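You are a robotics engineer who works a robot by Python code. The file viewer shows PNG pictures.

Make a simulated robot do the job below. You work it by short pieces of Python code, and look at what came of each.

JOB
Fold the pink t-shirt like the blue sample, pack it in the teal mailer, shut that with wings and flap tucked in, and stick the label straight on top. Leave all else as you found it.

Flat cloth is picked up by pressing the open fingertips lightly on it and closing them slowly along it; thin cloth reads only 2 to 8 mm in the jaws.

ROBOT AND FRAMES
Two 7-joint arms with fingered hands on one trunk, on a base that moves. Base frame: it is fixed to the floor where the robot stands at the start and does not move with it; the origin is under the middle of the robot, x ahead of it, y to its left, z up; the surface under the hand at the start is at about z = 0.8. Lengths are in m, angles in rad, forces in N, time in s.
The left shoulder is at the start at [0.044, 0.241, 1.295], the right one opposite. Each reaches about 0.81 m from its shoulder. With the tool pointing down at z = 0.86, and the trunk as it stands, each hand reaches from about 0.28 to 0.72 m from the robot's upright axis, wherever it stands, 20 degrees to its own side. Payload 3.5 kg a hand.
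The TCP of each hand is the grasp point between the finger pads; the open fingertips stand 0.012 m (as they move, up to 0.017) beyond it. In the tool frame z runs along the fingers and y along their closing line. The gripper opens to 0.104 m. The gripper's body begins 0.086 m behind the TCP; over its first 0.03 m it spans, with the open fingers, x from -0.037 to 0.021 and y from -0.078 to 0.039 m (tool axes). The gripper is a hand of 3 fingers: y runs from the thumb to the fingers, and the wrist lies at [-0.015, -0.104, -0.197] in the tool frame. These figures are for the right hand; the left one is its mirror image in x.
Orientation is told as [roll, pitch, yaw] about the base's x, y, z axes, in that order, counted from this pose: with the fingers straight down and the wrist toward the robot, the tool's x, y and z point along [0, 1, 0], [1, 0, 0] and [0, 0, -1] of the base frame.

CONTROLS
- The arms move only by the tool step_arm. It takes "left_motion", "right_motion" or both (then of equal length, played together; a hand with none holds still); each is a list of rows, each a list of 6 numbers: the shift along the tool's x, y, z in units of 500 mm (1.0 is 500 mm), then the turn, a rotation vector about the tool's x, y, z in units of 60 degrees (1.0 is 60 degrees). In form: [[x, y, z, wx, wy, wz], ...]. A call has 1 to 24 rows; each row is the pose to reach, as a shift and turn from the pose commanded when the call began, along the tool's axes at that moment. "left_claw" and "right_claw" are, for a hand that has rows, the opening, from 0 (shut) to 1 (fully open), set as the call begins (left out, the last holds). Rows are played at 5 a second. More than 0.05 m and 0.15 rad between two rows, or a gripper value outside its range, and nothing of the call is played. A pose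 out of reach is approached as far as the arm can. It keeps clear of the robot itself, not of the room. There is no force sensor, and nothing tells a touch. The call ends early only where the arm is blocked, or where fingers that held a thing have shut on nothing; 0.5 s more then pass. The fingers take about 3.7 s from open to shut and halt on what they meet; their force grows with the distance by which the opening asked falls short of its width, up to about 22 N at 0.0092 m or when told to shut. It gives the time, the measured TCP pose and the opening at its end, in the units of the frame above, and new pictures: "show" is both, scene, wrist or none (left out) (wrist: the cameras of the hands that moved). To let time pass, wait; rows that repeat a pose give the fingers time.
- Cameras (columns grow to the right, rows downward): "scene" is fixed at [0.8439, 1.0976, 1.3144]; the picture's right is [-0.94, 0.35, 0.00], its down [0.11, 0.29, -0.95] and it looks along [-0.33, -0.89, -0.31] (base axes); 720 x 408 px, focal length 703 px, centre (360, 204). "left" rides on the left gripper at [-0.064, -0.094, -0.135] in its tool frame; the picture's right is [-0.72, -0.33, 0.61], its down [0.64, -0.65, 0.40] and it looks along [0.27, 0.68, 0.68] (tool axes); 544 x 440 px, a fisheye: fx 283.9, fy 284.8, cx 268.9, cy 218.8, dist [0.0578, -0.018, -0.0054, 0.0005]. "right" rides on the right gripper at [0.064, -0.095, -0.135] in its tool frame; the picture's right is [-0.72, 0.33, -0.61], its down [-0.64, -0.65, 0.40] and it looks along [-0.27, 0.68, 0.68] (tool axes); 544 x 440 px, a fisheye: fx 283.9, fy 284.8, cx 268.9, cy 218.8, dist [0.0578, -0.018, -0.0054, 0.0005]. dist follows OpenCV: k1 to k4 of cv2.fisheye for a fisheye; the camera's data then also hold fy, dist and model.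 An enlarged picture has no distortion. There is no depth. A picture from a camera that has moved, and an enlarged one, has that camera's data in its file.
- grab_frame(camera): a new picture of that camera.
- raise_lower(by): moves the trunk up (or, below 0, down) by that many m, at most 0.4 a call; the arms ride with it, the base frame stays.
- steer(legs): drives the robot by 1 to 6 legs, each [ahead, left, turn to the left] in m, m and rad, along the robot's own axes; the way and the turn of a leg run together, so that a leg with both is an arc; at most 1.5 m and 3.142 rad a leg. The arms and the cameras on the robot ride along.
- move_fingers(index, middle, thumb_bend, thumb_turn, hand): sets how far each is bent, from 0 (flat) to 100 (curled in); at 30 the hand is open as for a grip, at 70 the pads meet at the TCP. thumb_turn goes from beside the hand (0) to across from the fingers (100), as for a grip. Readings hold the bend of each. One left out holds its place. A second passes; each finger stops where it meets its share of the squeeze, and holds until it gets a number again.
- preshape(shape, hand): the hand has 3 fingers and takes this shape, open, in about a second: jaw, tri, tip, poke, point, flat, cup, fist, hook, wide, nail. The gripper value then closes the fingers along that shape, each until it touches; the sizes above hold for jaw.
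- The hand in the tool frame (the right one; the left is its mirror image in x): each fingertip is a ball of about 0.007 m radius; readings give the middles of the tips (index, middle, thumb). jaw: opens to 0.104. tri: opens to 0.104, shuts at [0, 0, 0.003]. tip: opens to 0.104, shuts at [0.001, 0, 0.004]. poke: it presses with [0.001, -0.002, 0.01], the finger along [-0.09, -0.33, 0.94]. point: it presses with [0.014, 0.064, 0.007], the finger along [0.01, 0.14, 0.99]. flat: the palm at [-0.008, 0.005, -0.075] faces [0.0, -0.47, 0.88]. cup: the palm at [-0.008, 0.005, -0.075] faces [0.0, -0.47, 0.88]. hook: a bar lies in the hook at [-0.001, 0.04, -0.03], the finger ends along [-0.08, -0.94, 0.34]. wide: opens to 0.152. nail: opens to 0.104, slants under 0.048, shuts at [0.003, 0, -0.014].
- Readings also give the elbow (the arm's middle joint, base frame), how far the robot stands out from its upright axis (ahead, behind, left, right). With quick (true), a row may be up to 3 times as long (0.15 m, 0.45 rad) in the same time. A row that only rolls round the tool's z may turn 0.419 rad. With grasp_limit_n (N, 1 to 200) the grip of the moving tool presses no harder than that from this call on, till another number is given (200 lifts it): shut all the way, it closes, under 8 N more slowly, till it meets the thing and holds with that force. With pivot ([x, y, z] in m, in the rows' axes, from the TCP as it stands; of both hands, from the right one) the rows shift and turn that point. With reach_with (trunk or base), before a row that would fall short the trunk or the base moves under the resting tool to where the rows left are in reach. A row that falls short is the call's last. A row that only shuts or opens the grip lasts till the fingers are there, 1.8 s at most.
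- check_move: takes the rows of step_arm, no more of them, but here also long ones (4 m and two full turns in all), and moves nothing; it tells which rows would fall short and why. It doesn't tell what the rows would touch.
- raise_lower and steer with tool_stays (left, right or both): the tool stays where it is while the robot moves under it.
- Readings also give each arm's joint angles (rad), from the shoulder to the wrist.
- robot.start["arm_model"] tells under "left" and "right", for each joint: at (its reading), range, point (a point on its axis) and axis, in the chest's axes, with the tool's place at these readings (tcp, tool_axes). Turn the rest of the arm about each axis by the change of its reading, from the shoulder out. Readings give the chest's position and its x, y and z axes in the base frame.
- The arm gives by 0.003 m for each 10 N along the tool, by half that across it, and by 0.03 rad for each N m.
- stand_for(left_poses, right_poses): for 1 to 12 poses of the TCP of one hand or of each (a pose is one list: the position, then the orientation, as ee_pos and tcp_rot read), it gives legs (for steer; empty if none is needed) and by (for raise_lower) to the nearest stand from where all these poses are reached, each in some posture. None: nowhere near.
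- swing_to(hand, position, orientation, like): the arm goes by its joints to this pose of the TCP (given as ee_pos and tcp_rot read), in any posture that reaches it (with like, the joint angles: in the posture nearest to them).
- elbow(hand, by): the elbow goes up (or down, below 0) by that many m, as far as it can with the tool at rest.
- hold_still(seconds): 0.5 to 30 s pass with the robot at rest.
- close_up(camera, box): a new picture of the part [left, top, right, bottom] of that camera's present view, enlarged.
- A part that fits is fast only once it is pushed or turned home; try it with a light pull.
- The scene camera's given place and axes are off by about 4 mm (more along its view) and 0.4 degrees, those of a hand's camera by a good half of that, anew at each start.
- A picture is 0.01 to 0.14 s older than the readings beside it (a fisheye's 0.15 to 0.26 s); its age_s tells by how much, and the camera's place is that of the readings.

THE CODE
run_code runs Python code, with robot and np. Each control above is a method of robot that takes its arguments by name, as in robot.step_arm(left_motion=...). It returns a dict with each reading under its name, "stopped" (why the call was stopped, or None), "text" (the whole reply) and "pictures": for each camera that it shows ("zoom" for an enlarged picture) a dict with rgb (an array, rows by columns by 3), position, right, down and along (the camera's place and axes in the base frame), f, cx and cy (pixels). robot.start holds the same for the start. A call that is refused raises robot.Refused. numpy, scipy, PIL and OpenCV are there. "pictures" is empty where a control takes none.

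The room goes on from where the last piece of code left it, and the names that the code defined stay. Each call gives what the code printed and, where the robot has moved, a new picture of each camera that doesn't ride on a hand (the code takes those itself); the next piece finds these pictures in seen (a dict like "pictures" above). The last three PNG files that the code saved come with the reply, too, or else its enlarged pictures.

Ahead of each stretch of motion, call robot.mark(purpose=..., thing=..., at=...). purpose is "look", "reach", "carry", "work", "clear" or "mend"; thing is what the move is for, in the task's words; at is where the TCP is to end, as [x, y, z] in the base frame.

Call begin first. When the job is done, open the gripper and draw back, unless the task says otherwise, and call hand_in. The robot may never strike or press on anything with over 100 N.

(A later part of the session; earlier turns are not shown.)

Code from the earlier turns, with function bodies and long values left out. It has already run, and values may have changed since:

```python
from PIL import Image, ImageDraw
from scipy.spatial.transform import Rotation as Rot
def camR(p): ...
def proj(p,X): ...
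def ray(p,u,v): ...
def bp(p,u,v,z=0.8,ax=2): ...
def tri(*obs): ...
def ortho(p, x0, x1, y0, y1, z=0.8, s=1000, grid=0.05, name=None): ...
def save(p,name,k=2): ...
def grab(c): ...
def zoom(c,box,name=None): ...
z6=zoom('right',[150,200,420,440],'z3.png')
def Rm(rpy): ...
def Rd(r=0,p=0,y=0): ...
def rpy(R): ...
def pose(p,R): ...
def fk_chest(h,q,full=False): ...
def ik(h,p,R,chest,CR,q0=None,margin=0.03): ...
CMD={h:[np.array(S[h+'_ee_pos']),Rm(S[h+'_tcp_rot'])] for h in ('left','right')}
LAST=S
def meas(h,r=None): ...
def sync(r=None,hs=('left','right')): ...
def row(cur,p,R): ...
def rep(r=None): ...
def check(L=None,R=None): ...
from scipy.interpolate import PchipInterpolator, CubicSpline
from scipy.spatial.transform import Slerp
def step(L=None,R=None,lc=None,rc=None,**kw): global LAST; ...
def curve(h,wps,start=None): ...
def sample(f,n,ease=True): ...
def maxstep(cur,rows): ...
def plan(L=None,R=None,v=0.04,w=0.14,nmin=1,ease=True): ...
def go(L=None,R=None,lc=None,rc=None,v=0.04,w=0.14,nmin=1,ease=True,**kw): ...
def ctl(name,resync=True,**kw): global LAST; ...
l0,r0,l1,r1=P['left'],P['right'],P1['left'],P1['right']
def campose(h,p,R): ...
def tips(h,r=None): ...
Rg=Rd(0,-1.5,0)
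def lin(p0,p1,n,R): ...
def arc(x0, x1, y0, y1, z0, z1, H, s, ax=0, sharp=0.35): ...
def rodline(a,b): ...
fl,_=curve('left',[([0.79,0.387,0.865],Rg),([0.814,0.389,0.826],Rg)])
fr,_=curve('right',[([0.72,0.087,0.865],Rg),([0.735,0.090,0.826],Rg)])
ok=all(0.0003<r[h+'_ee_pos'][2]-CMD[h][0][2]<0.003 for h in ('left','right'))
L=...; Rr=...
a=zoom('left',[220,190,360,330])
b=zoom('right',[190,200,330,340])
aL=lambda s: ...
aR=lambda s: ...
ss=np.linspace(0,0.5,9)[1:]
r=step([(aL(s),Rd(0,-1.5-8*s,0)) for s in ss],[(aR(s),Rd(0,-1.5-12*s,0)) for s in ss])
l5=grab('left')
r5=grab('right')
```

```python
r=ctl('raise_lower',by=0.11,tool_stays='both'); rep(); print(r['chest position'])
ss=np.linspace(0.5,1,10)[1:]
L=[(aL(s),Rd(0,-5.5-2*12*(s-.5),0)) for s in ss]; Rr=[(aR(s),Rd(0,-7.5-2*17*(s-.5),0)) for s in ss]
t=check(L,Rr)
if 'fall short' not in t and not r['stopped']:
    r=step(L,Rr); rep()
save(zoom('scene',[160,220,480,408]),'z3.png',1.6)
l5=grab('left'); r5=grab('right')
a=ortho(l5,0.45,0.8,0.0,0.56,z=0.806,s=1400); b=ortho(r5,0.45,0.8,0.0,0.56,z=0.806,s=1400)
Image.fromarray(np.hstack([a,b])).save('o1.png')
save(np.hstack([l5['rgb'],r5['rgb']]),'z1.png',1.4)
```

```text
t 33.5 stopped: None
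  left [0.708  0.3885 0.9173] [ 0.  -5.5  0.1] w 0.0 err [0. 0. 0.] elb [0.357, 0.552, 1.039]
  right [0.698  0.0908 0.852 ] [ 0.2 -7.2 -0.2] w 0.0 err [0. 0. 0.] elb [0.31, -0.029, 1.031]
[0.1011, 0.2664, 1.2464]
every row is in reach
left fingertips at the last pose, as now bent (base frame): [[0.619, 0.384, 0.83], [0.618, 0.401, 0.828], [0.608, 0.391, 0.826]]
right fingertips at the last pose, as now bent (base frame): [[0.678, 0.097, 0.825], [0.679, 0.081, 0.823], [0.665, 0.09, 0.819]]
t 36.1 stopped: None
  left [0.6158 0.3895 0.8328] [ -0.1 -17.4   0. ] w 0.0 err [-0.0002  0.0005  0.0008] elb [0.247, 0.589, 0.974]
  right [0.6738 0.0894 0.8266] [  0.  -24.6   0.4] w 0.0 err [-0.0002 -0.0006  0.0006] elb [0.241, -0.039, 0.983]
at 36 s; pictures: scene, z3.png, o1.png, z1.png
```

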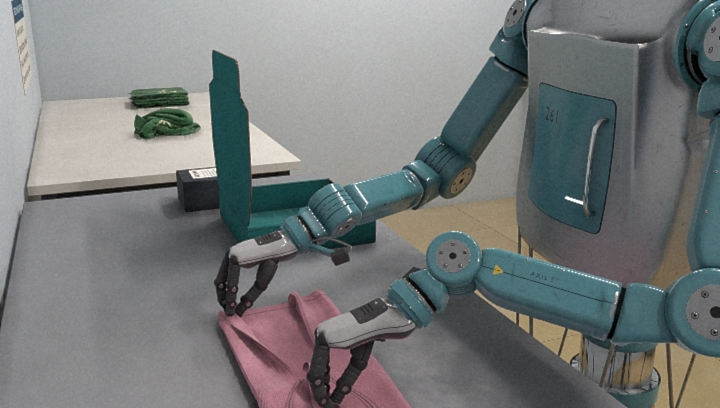

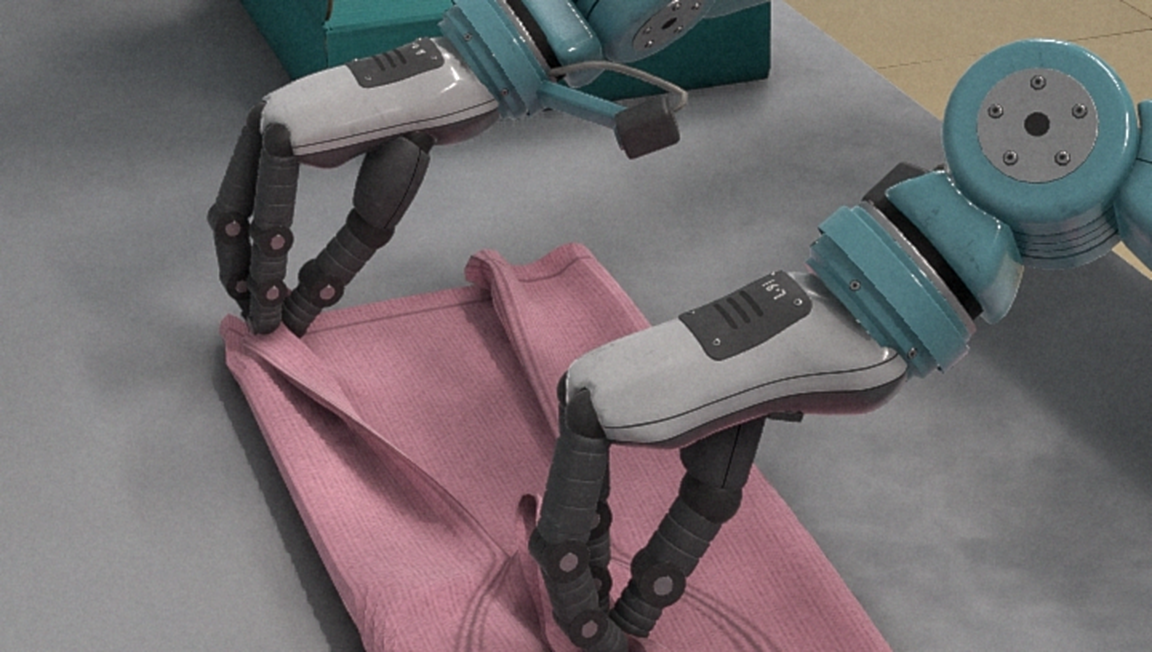

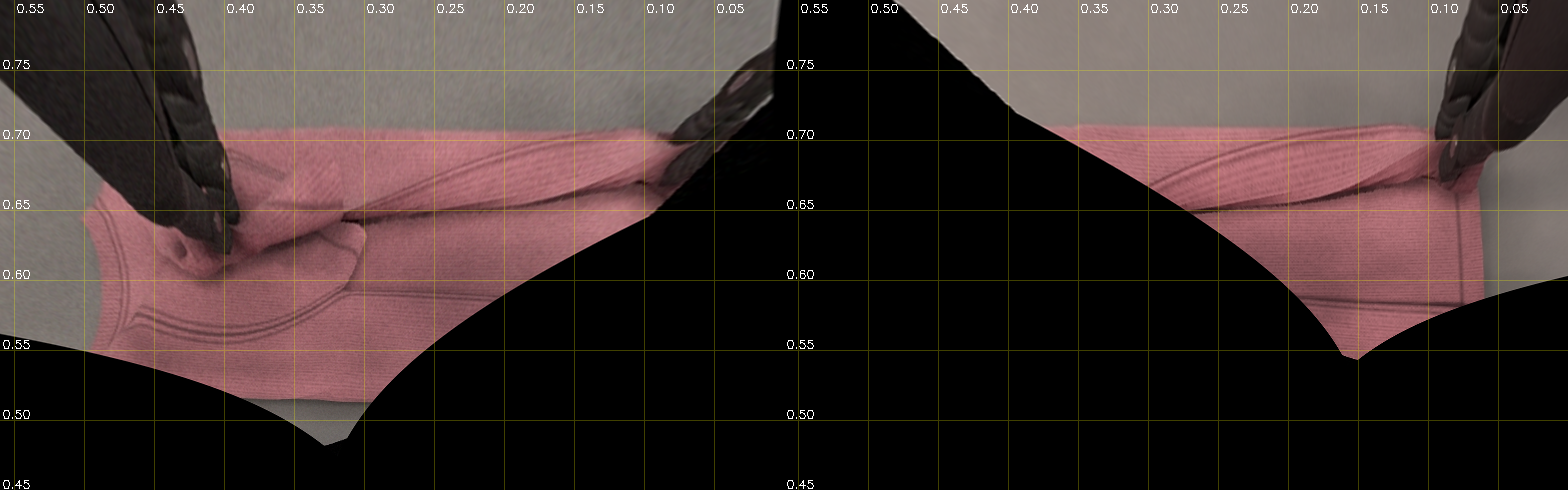

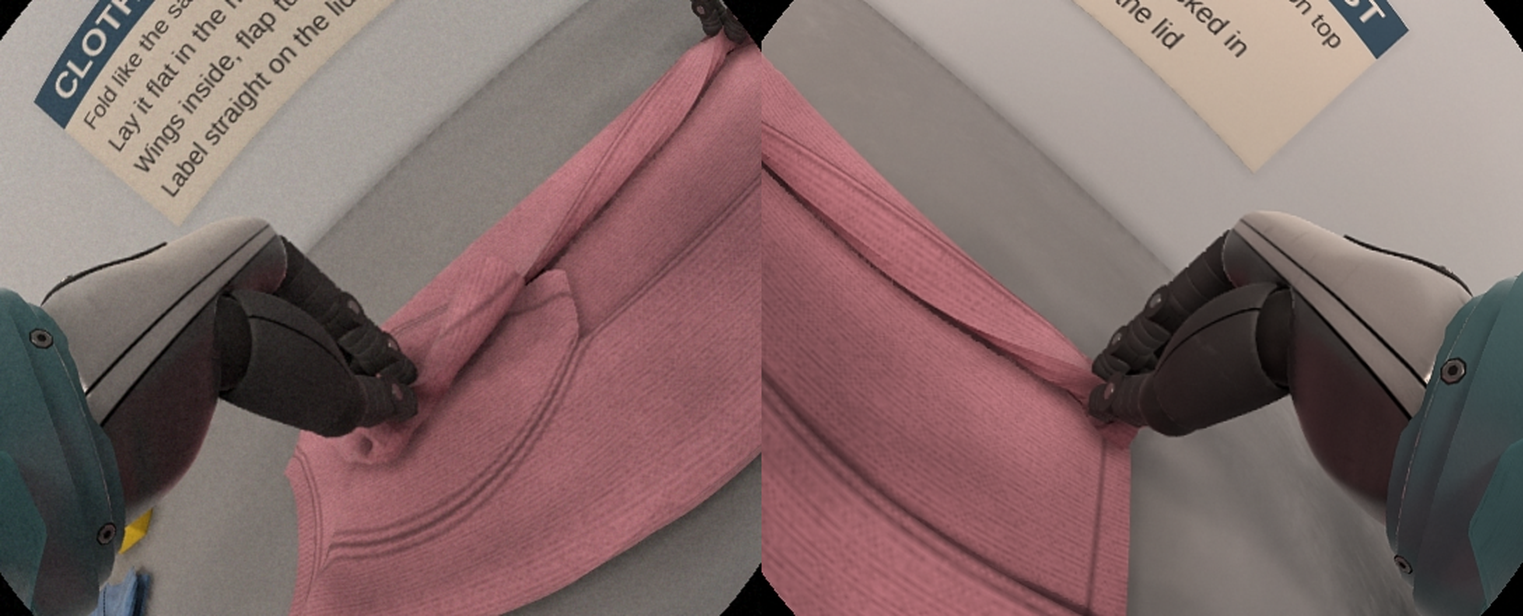

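```python
robot.mark(purpose='work',thing='pink t-shirt, fold far side',at=[0.594,0.389,0.832])
RL=CMD['left'][1]; RR=CMD['right'][1]
r=step(lin(CMD['left'][0],[0.593,0.389,0.831],3,RL),lin(CMD['right'][0],[0.650,0.090,0.825],3,RR)); rep()
robot.mark(purpose='clear',thing='pink t-shirt, far side',at=[0.56,0.41,0.92])
L=lin([0.593,0.389,0.831],[0.580,0.389,0.833],4,RL); Rr=lin([0.650,0.09,0.825],[0.638,0.09,0.829],4,RR)
fl,_=curve('left',[([0.562,0.391,0.85],Rd(0,-10,0)),([0.55,0.42,0.92],Rd(0,0,0))],start=L[-1])
fr,_=curve('right',[([0.612,0.09,0.846],Rd(0,-15,0)),([0.59,0.12,0.92],Rd(0,0,0))],start=Rr[-1])
L+=sample(fl,7);Rr+=sample(fr,7)
t=check(L,Rr)
if 'fall short' not in t:
    r=step(L,Rr,0.36,0.36); rep()
def look2(x0=0.42,x1=0.8,y0=0.0,y1=0.56,z=0.806,s=1400):
    global lN,rN
    lN=grab('left'); rN=grab('right')
    a=ortho(lN,x0,x1,y0,y1,z=z,s=s); b=ortho(rN,x0,x1,y0,y1,z=z,s=s)
    Image.fromarray(np.hstack([a,b])).save('o1.png')
    save(np.hstack([lN['rgb'],rN['rgb']]),'z1.png',1.4)
look2()
save(zoom('scene',[160,240,460,408]),'z3.png',1.8)
```

```text
t 37.4 stopped: None
  left [0.5931 0.3893 0.8318] [ -0.1 -17.4   0. ] w 0.0 err [0.0001 0.0003 0.0008] elb [0.232, 0.597, 0.971]
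  right [0.65   0.09   0.8262] [  0.  -24.6   0.4] w 0.0 err [0.     0.     0.0012] elb [0.22, -0.045, 0.975]
every row is in reach
left fingertips at the last pose, as now bent (base frame): [[0.552, 0.415, 0.917], [0.551, 0.432, 0.916], [0.541, 0.422, 0.917]]
right fingertips at the last pose, as now bent (base frame): [[0.592, 0.127, 0.917], [0.592, 0.111, 0.915], [0.579, 0.12, 0.917]]
t 40.7 stopped: None
  left [0.5493 0.4215 0.9209] [-0.1  0.  -0.1] w 0.0377 err [-0.0007  0.0015  0.0009] elb [0.27, 0.619, 0.997]
  right [0.5889 0.1203 0.9209] [-0.1 -0.5  0.3] w 0.038 err [-0.0011  0.0003  0.0009] elb [0.274, -0.045, 1.006]
at 41 s; pictures: scene, o1.png, z1.png, z3.png
```

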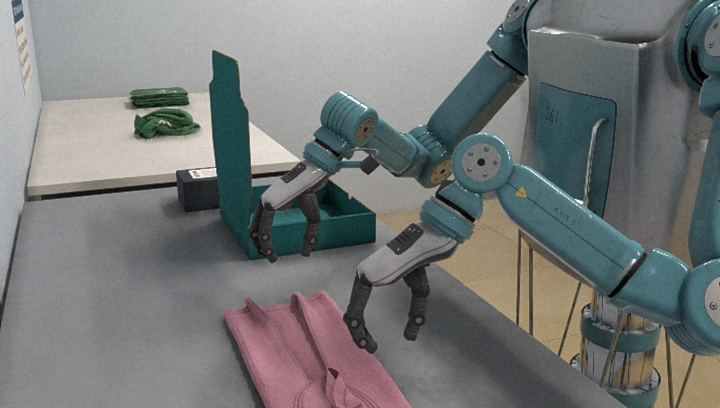

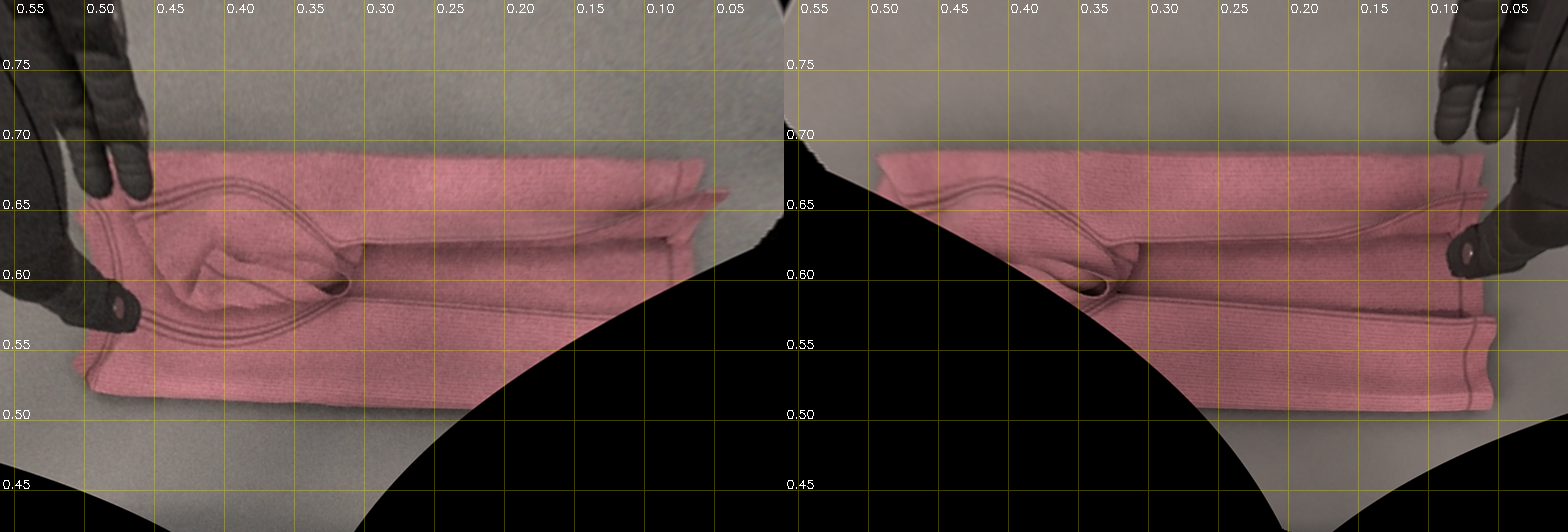

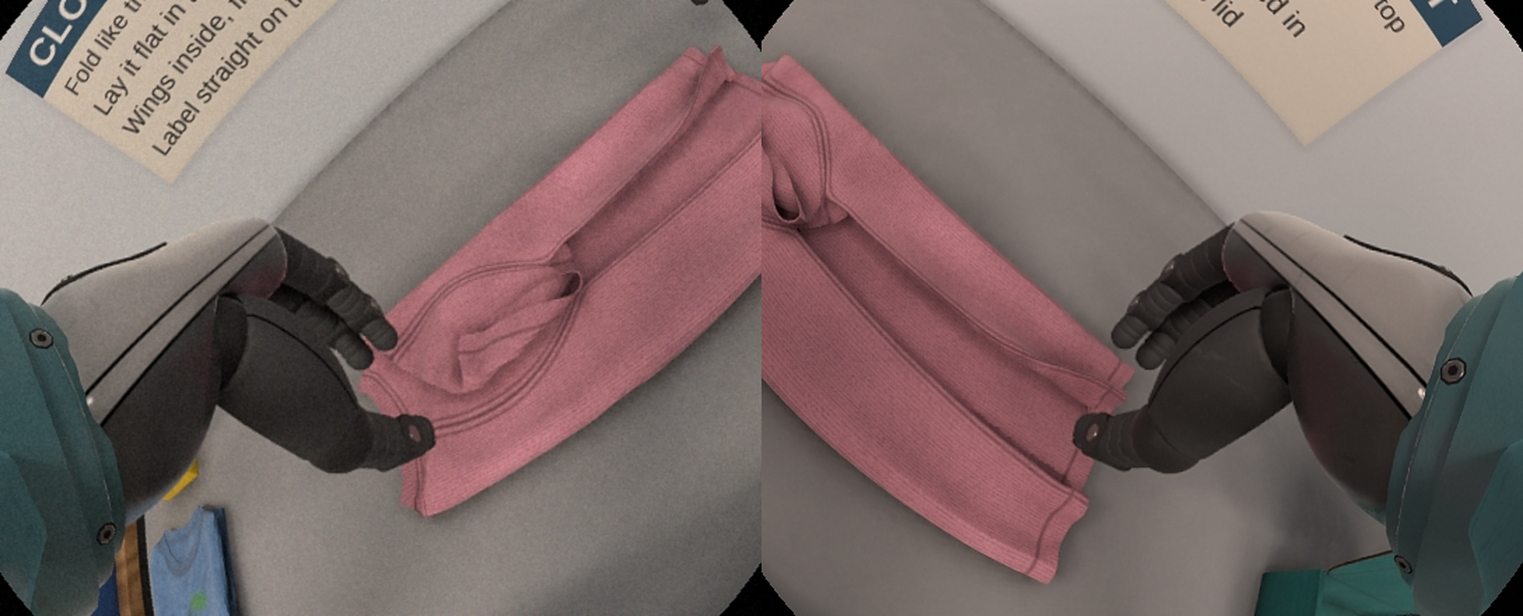

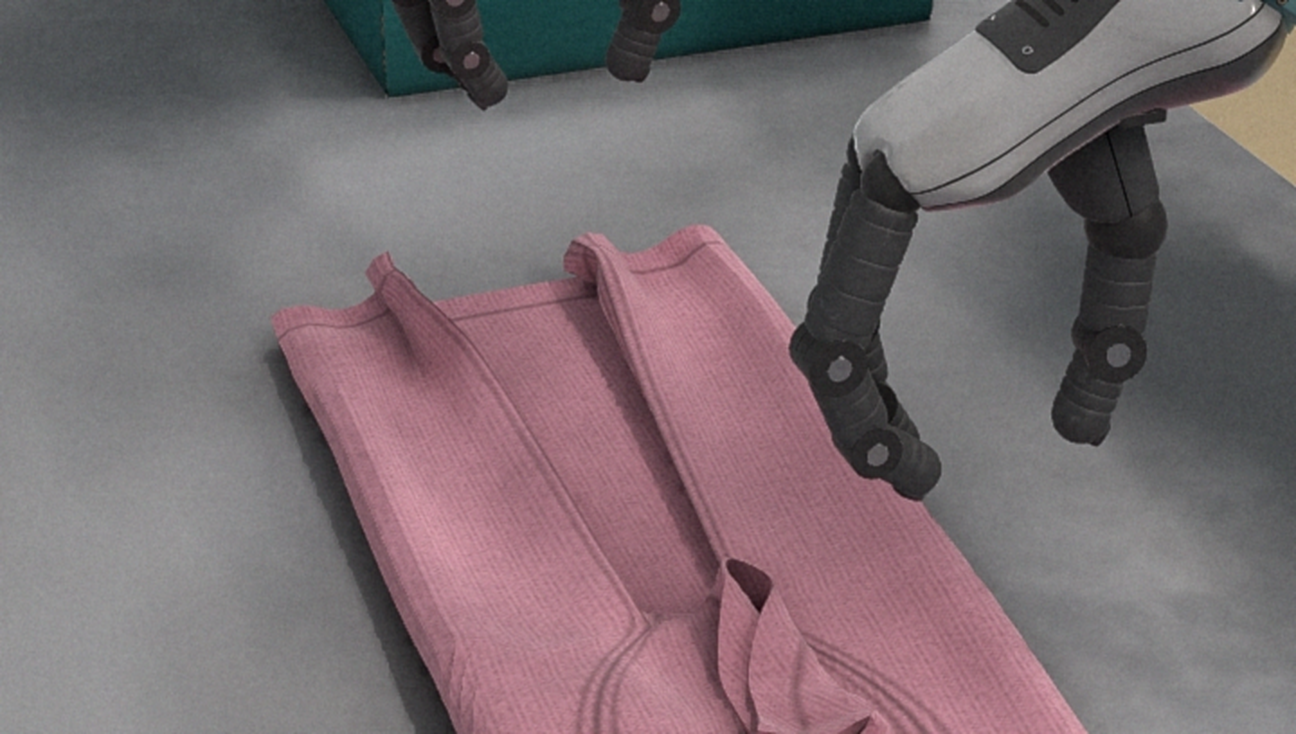

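```python
za=zoom('left',[270,170,440,340]); save(za,'z1.png',2)
zb=zoom('scene',[280,340,400,408]); save(zb,'z2.png',1.8)
zc=zoom('right',[0,30,120,190]); save(zc,'z3.png',1.6)
```

```text
at 41 s; pictures: z1.png, z2.png, z3.png
```

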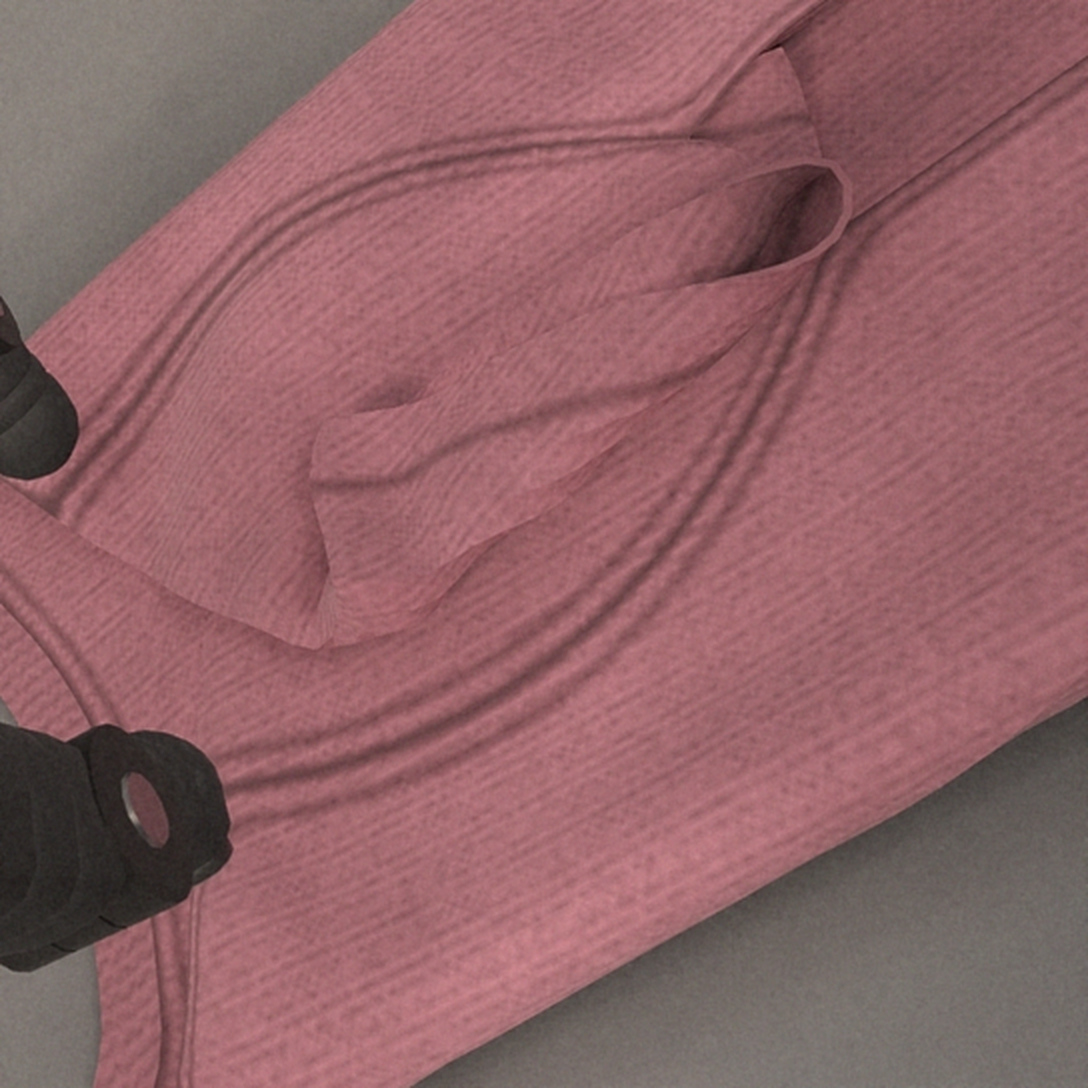

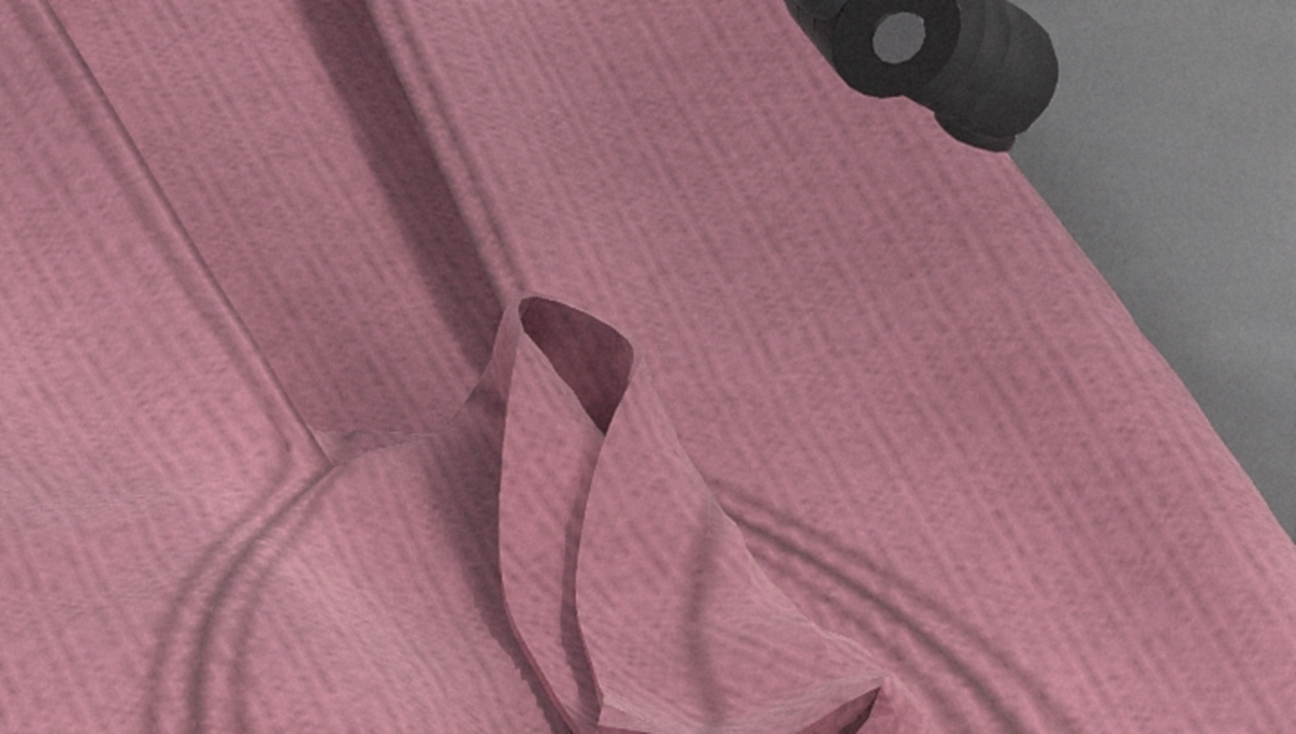

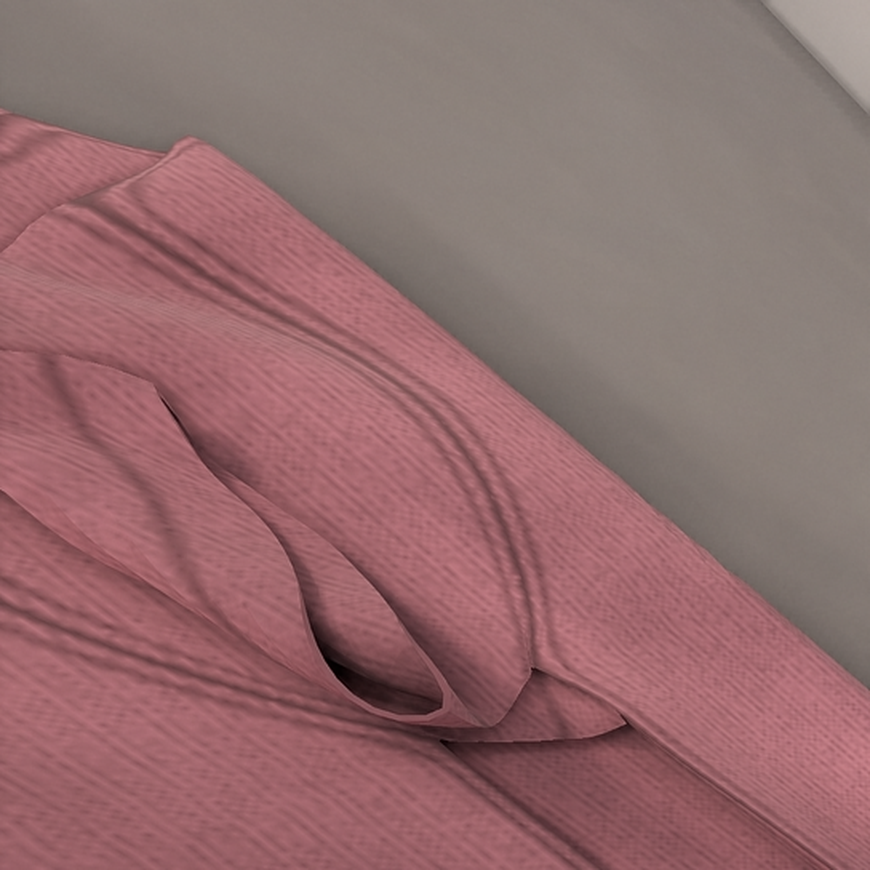

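```python
print('cuff tip',tri((za,316/2,430/2),(zc,152/1.6,381/1.6)))
print('cuff low end',tri((za,832/2,165/2),(zc,445/1.6,712/1.6)))
print('armpit far',tri((za,693/2,137/2),(zc,532/1.6,668/1.6)))
print('near sleeve low corner',tri((za,780/2,46/2),(zc,626/1.6,722/1.6)))
print('near armpit',tri((za,850/2,222/2),(zc,440/1.6,742/1.6)))
for z in (0.81,0.82,0.83): print(z,bp(za,322/2,648/2,z).round(3),bp(za,316/2,430/2,z).round(3),bp(za,600/2,295/2,z).round(3))
a=ortho(za,0.5,0.72,0.28,0.52,z=0.822,s=3000); b=ortho(zc,0.5,0.72,0.28,0.52,z=0.822,s=3000)
Image.fromarray(np.hstack([a,b])).save('o1.png')
```

```text
cuff tip (array([0.6097, 0.4044, 0.8273]), [0.0015, 0.0015])
cuff low end (array([0.5869, 0.3147, 0.8294]), [0.001, 0.001])
armpit far (array([0.6145, 0.3233, 0.8176]), [0.0012, 0.0012])
near sleeve low corner (array([0.6198, 0.3025, 0.8147]), [0.0013, 0.0013])
near armpit (array([0.5857, 0.3168, 0.8151]), [0.0015, 0.0015])
0.81 [0.583 0.428 0.81 ] [0.62  0.407 0.81 ] [0.605 0.352 0.81 ]
0.82 [0.577 0.426 0.82 ] [0.613 0.405 0.82 ] [0.598 0.352 0.82 ]
0.83 [0.572 0.423 0.83 ] [0.606 0.403 0.83 ] [0.592 0.352 0.83 ]
at 41 s; pictures: o1.png
```

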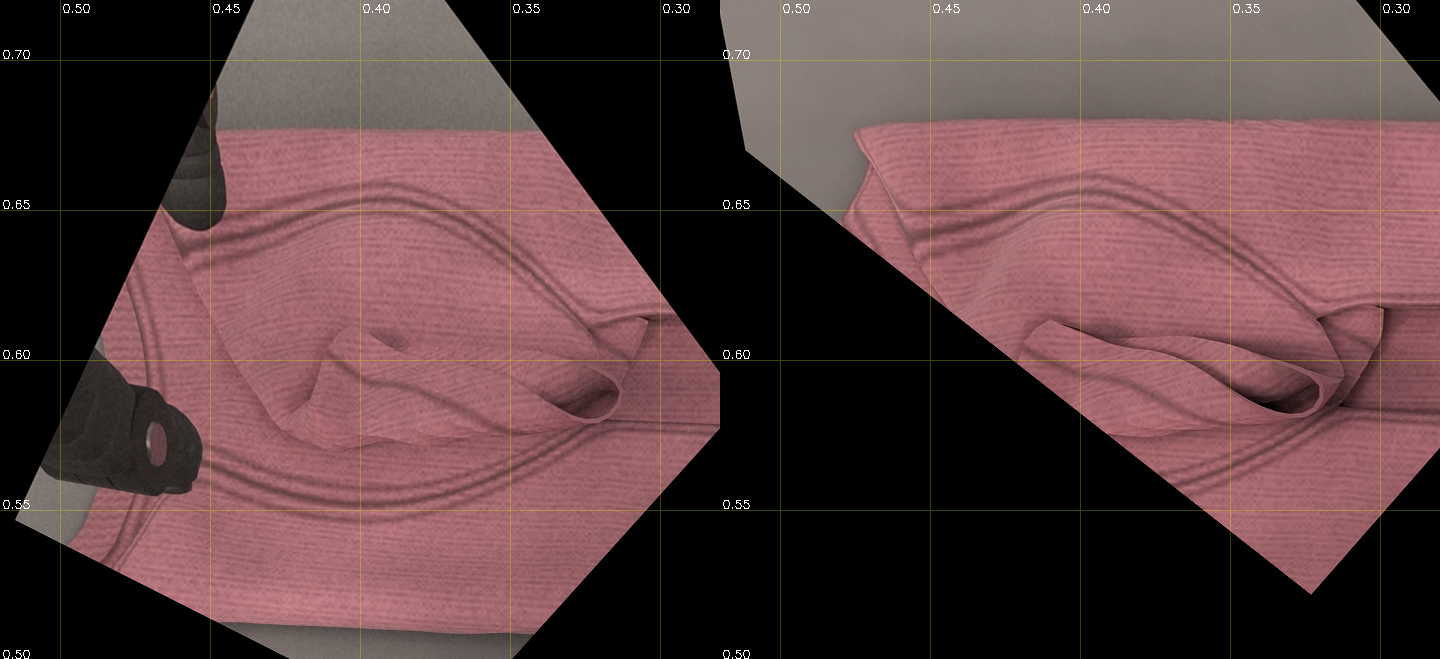

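```python
zd=zoom('right',[170,220,300,380]); ze=zoom('left',[450,10,544,100]); zf=zoom('scene',[210,275,340,340])
save(zd,'z1.png',1.6); save(ze,'z2.png',1.6); save(zf,'z3.png',1.6)
```

```text
at 41 s; pictures: z1.png, z2.png, z3.png
```

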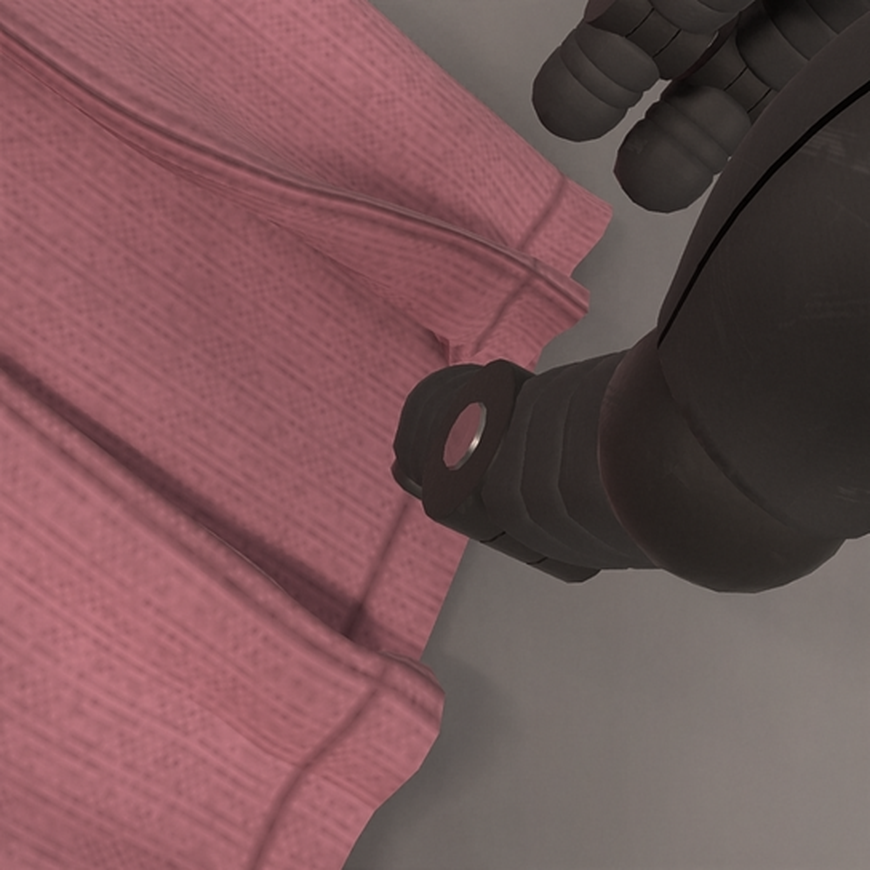

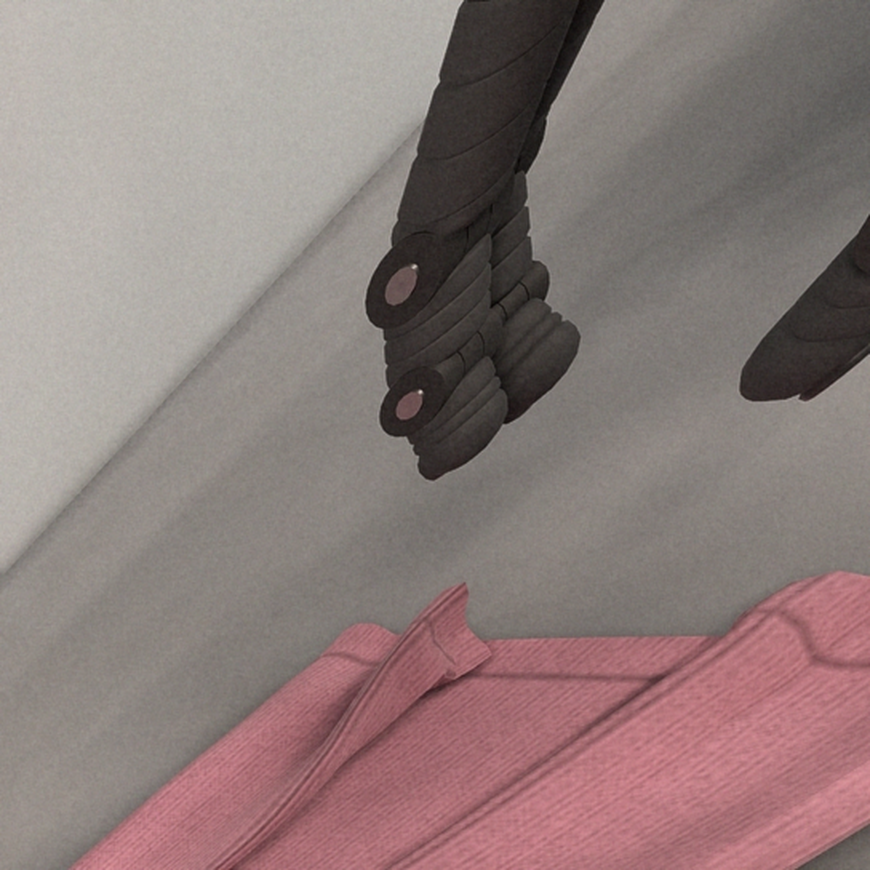

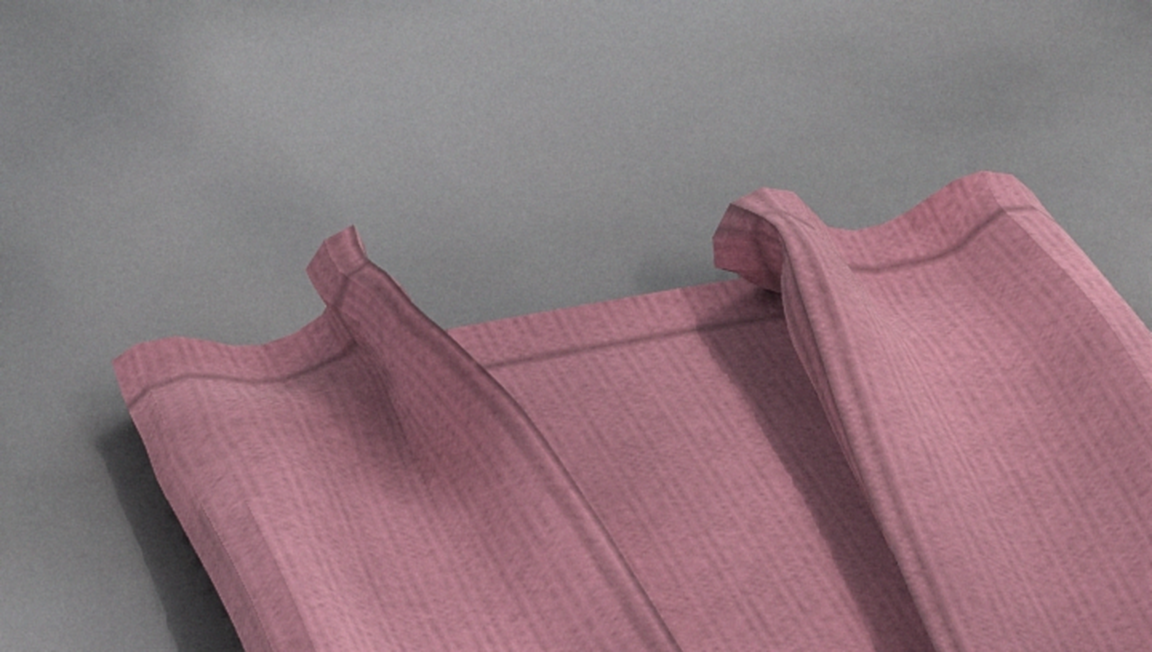

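```python
print(tri((zd,589/1.6,298/1.6),(ze,466/1.6,583/1.6)), tri((zd,612/1.6,208/1.6),(ze,362/1.6,624/1.6)))
Rb=Rd(0,10,0)
def tcp_for(h,tip,R,which=(0,1)):
    t=np.mean([LAST[h+'_fingertips'][i] for i in which],0); return np.array(tip)-R@t
# finger ball centres (bottom is 0.009 lower)
wl=[[0.634,0.388,0.862],[0.630,0.386,0.830],[0.60,0.386,0.829],[0.565,0.386,0.829],[0.535,0.386,0.829],[0.525,0.40,0.87]]
wr=[[0.672,0.085,0.862],[0.668,0.078,0.828],[0.645,0.078,0.826],[0.62,0.078,0.823],[0.598,0.078,0.824],[0.59,0.09,0.87]]
WL=[(tcp_for('left',p,Rb),Rb) for p in wl]; WR=[(tcp_for('right',p,Rb),Rb) for p in wr]
def seg(h,W,ns,start=None):
    """rows through the waypoints W with ns[i] rows for each leg (smooth)"""
    pts=[start or CMD[h]]+[(np.array(p,float),R) for p,R in W]; t=np.r_[0,np.cumsum(ns)]
    Pp=PchipInterpolator(t,np.array([p for p,_ in pts])); Sl=Slerp(t,Rot.from_matrix([R for _,R in pts]))
    rows=[(Pp(i),Sl(i).as_matrix()) for i in range(1,t[-1]+1)]
    m=maxstep(start or CMD[h],rows); assert m[0]<0.05 and m[1]<0.15,m
    return rows
ns=[4,3,2,2,2,3]
L=seg('left',WL,ns); Rr=seg('right',WR,ns)
t=check(L,Rr)
if 'fall short' not in t:
    robot.mark(purpose='work',thing='pink t-shirt, smooth the cuff and hem',at=[float(v) for v in WL[-1][0]])
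    step(L,Rr); rep(); look2(); save(zoom('scene',[160,240,460,408]),'z3.png',1.8)
```

```text
(array([0.6438, 0.0716, 0.8328]), [0.0031, 0.0031]) (array([0.681 , 0.0658, 0.8137]), [0.0032, 0.0032])
every row is in reach
left fingertips at the last pose, as now bent (base frame): [[0.525, 0.392, 0.871], [0.525, 0.409, 0.871], [0.473, 0.398, 0.881]]
right fingertips at the last pose, as now bent (base frame): [[0.589, 0.098, 0.87], [0.589, 0.081, 0.87], [0.537, 0.092, 0.88]]
t 44.4 stopped: None
  left [0.4993 0.3982 0.8797] [ 0.1 10.  -0.1] w 0.0377 err [-0.0007  0.0007  0.0009] elb [0.256, 0.602, 0.982]
  right [0.5642 0.0913 0.8784] [-0.2  9.9  0.3] w 0.038 err [-0.0003 -0.0012  0.0005] elb [0.266, -0.059, 1.005]
at 44 s; pictures: scene, o1.png, z1.png, z3.png
```

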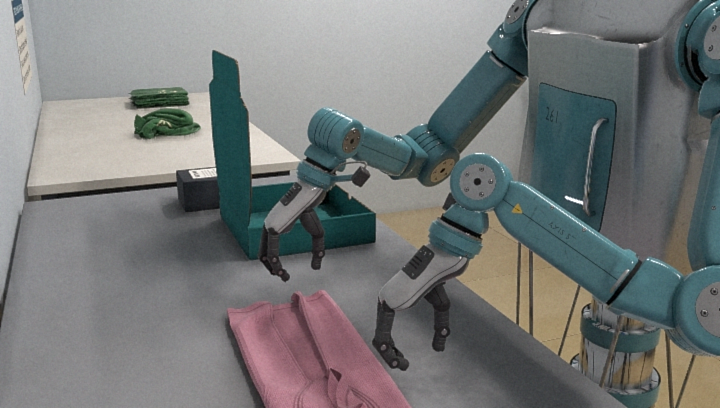

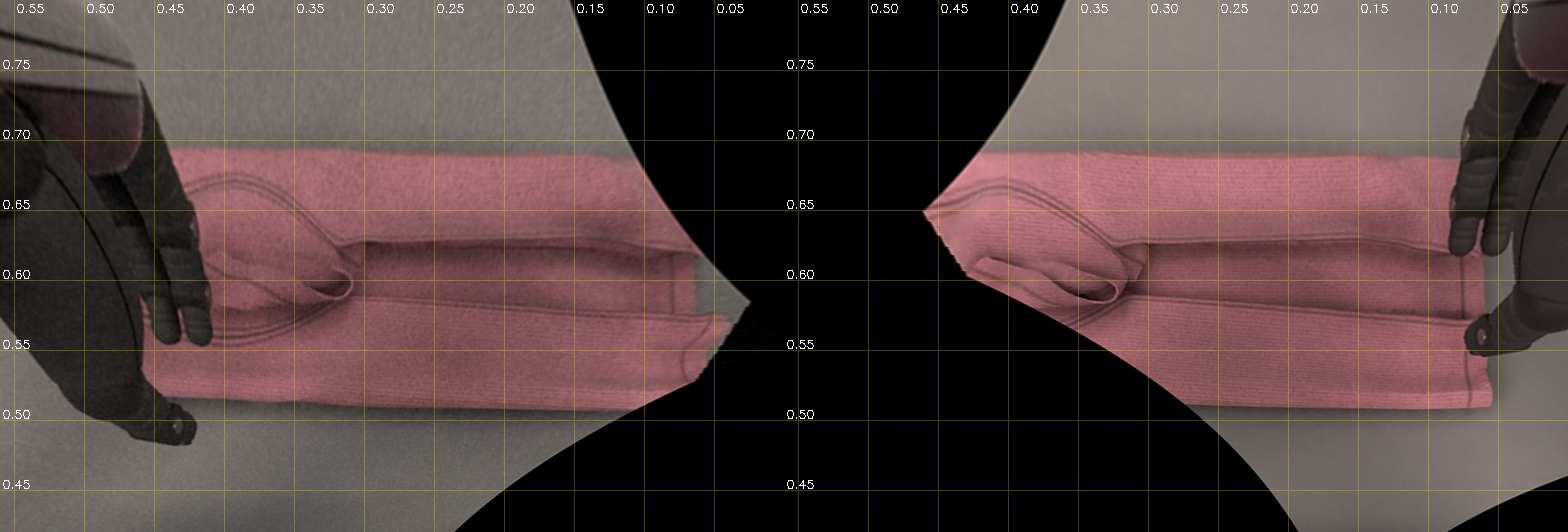

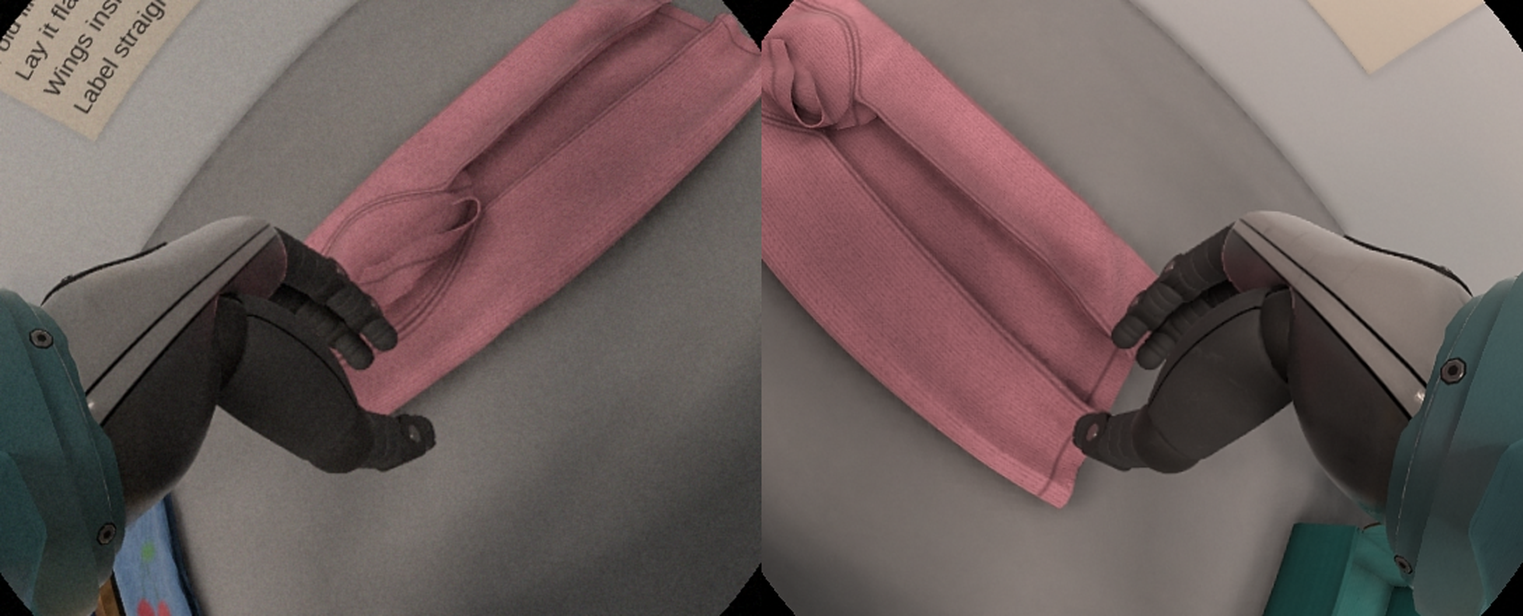

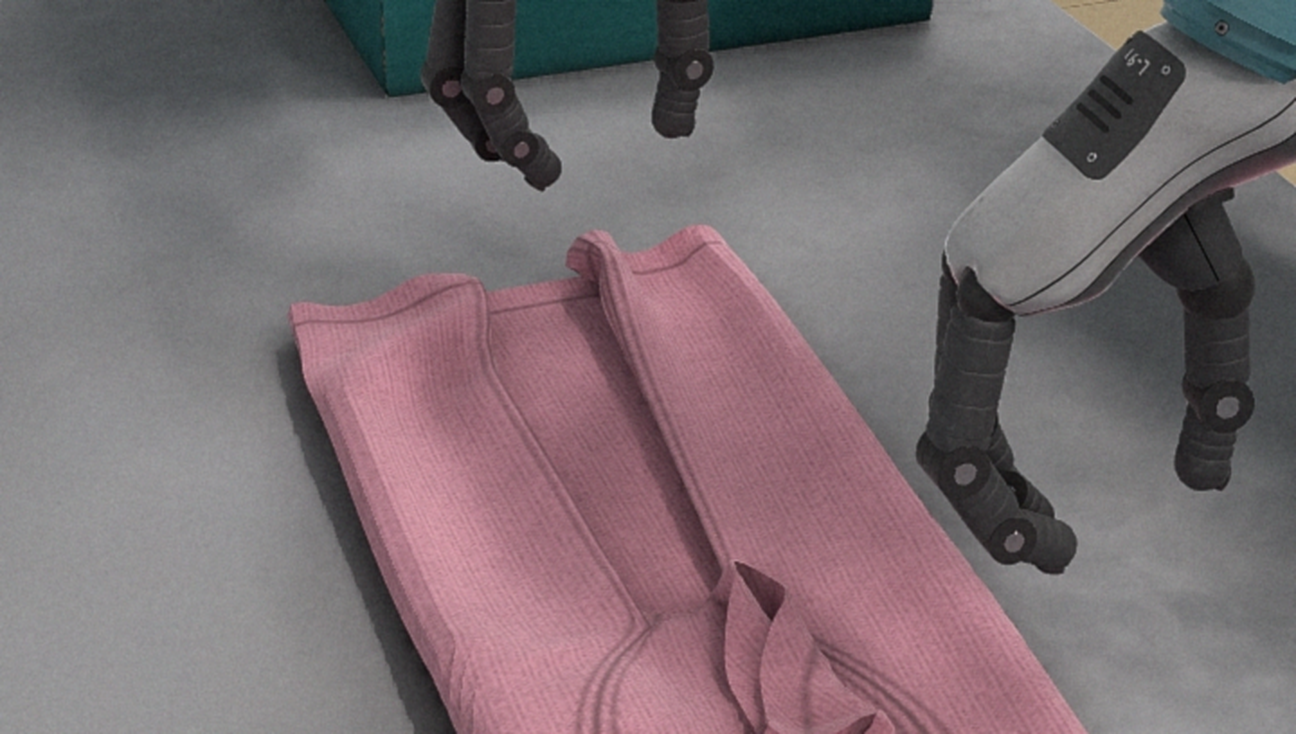

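```python
print('L top back',tri((r0,540/2,491/2),(r1,743/2,700/2)))
print('L bot back',tri((r0,484/2,520/2),(r1,683/2,708/2)))
print('R top back',tri((r0,777/2,688/2),(r1,874/2,796/2)))
print('floor back R',tri((r0,716/2,694/2),(r1,823/2,797/2)))
print('z6 front bottom L',bp(z6,7/2,1000/2,0.80).round(4),'front top L',bp(z6,88/2,1075/2,0.865).round(4),'inner floor front L',bp(z6,133/2,1040/2,0.803).round(4))
print('z6 back bottom L',bp(z6,386/2,243/2,0.80).round(4),'floor back R',bp(z6,758/2,545/2,0.803).round(4),'floor R',bp(z6,712/2,1080/2,0.803).round(4))
def chest_of(bx,by,hd,dz):
    th=0.0664+(-dz)*0.775; Rz=Rot.from_euler('z',hd).as_matrix()
    c=np.array([bx,by,1.2967+dz])+Rz@np.array([0.36*np.sin(th)-0.0005,0,0])
    return c,Rz@Rot.from_euler('y',th).as_matrix()
print(chest_of(0.0687,0.2683,-0.078,-0.16)[0],LAST['chest position'],LAST['chest axes'])
def Rl(yaw,lean=0,roll=0):  # yaw, then lean about base y (neg: wrist toward robot), roll about base x (pos: fingers point to +y)
    return Rot.from_euler('x',np.radians(roll)).as_matrix()@Rot.from_euler('y',np.radians(lean)).as_matrix()@Rd(0,0,yaw)
def tryik(h,p,R,st,q0=None):
    c,CR=chest_of(*st); q,e,er,pts=ik(h,p,R,c,CR,q0 if q0 is not None else LAST[h+'_joint angles'])
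    print(h,np.round(p,3),'e',round(e,4),round(er,3),'q',q.round(2),'elb',pts[3].round(3),'wr',pts[5].round(3),'d',round(np.linalg.norm(pts[5]-pts[1]),3)); return q
st=(0.0687,0.2683,-0.078,-0.15)
ql=tryik('left',[0.673,0.455,0.815],Rl(-85),st); qr=tryik('right',[0.538,0.458,0.815],Rl(80),st)
ql=tryik('left',[0.673,0.28,0.99],Rl(-85),st,ql); qr=tryik('right',[0.538,0.28,0.99],Rl(80),st,qr)
st=(0.06,0.09,-0.078,-0.15)
ql=tryik('left',[0.673,0.11,0.84],Rl(-85,0,20),st,ql); qr=tryik('right',[0.538,0.11,0.84],Rl(80,0,10),st,qr)
```

```text
L top back (array([ 0.593 , -0.1608,  0.8643]), [0.0006, 0.0006])
L bot back (array([ 0.5916, -0.1587,  0.8035]), [0.0003, 0.0003])
R top back (array([ 0.5909, -0.4429,  0.8673]), [0.0012, 0.0012])
floor back R (array([ 0.5948, -0.4412,  0.8027]), [0.0005, 0.0005])
z6 front bottom L [ 0.3287 -0.1637  0.8   ] front top L [ 0.3309 -0.1636  0.865 ] inner floor front L [ 0.3312 -0.2015  0.803 ]
z6 back bottom L [ 0.5951 -0.1602  0.8   ] floor back R [ 0.5924 -0.4413  0.803 ] floor R [ 0.3807 -0.4433  0.803 ]
[0.13612498 0.26303016 1.1367    ] [0.1008, 0.2663, 1.2465] [[0.9921, -0.0791, -0.0972], [0.0795, 0.9968, 0.0001], [0.0969, -0.0079, 0.9953]]
left [0.673 0.455 0.815] e 0.0001 0.0 q [ 0.99  0.35 -0.25  1.08  1.07 -1.66 -1.25] elb [0.404 0.581 0.965] wr [0.679 0.56  1.012] d 0.527
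right [0.538 0.458 0.815] e 0.0001 0.0 q [ 1.04 -0.37 -0.95  1.01  0.79 -1.2  -0.47] elb [0.361 0.136 0.977] wr [0.535 0.352 1.012] d 0.535
left [0.673 0.28  0.99 ] e 0.0 0.0 q [ 1.33  0.04 -0.35  1.12  0.98 -1.79 -0.79] elb [0.457 0.48  1.045] wr [0.679 0.385 1.187] d 0.522
right [0.538 0.28  0.99 ] e 0.0 0.0 q [ 1.19  0.02 -0.67  1.68  1.11 -1.75 -0.28] elb [0.402 0.012 1.002] wr [0.535 0.175 1.187] d 0.431
left [0.673 0.11  0.84 ] e 0.0 0.0 q [ 1.26 -0.03 -0.61  0.84  0.75 -1.6  -0.91] elb [0.436 0.275 1.021] wr [0.679 0.142 1.061] d 0.553
right [0.538 0.11  0.84 ] e 0.0 0.0 q [ 0.84  0.11 -0.69  1.59  1.05 -1.37 -0.61] elb [ 0.326 -0.187  0.918] wr [ 0.535 -0.028  1.016] d 0.447
at 44 s; pictures: none, as the robot has not moved
```

```python
RLs=Rd(0,-1.5,-85); RRs=Rd(0,-1.5,80)
L,Rr=plan([([0.60,0.43,0.935],Rd(0,4,-48)),([0.672,0.452,0.955],RLs)],[([0.55,0.27,0.935],Rd(0,4,40)),([0.538,0.455,0.955],RRs)],v=0.045,w=0.145)
print(len(L)); t=check(L,Rr)
if 'fall short' not in t:
    robot.mark(purpose='reach',thing='pink t-shirt, shoulders',at=[0.672,0.452,0.855])
    step(L,Rr,0.29,0.29); rep()
    if not LAST['stopped']:
        ctl('raise_lower',by=-0.10); rep(); print(LAST['chest position'])
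    look2(0.45,0.76,0.25,0.58,z=0.812,s=2200)
```

```text
13
every row is in reach
left fingertips at the last pose, as now bent (base frame): [[0.668, 0.426, 0.953], [0.685, 0.427, 0.953], [0.669, 0.479, 0.952]]
right fingertips at the last pose, as now bent (base frame): [[0.534, 0.481, 0.951], [0.551, 0.478, 0.951], [0.531, 0.428, 0.951]]
t 47.5 stopped: None
  left [0.6712 0.4518 0.9565] [  0.2  -1.5 -85.4] w 0.0309 err [-0.0008 -0.0002  0.0015] elb [0.401, 0.595, 1.12]
  right [0.5355 0.4543 0.9542] [-0.2 -1.3 80. ] w 0.0297 err [-0.0025 -0.0007 -0.0008] elb [0.373, 0.114, 1.143]
t 49.4 stopped: None
  left [0.672  0.4525 0.8572] [ -0.1  -1.2 -85.3] w 0.0309 err [0. 0. 0.] elb [0.409, 0.6, 0.987]
  right [0.5354 0.455  0.8547] [-0.2 -1.4 80. ] w 0.0297 err [0. 0. 0.] elb [0.374, 0.121, 0.992]
[0.1298, 0.2641, 1.1474]
at 49 s; pictures: scene, o1.png, z1.png
```

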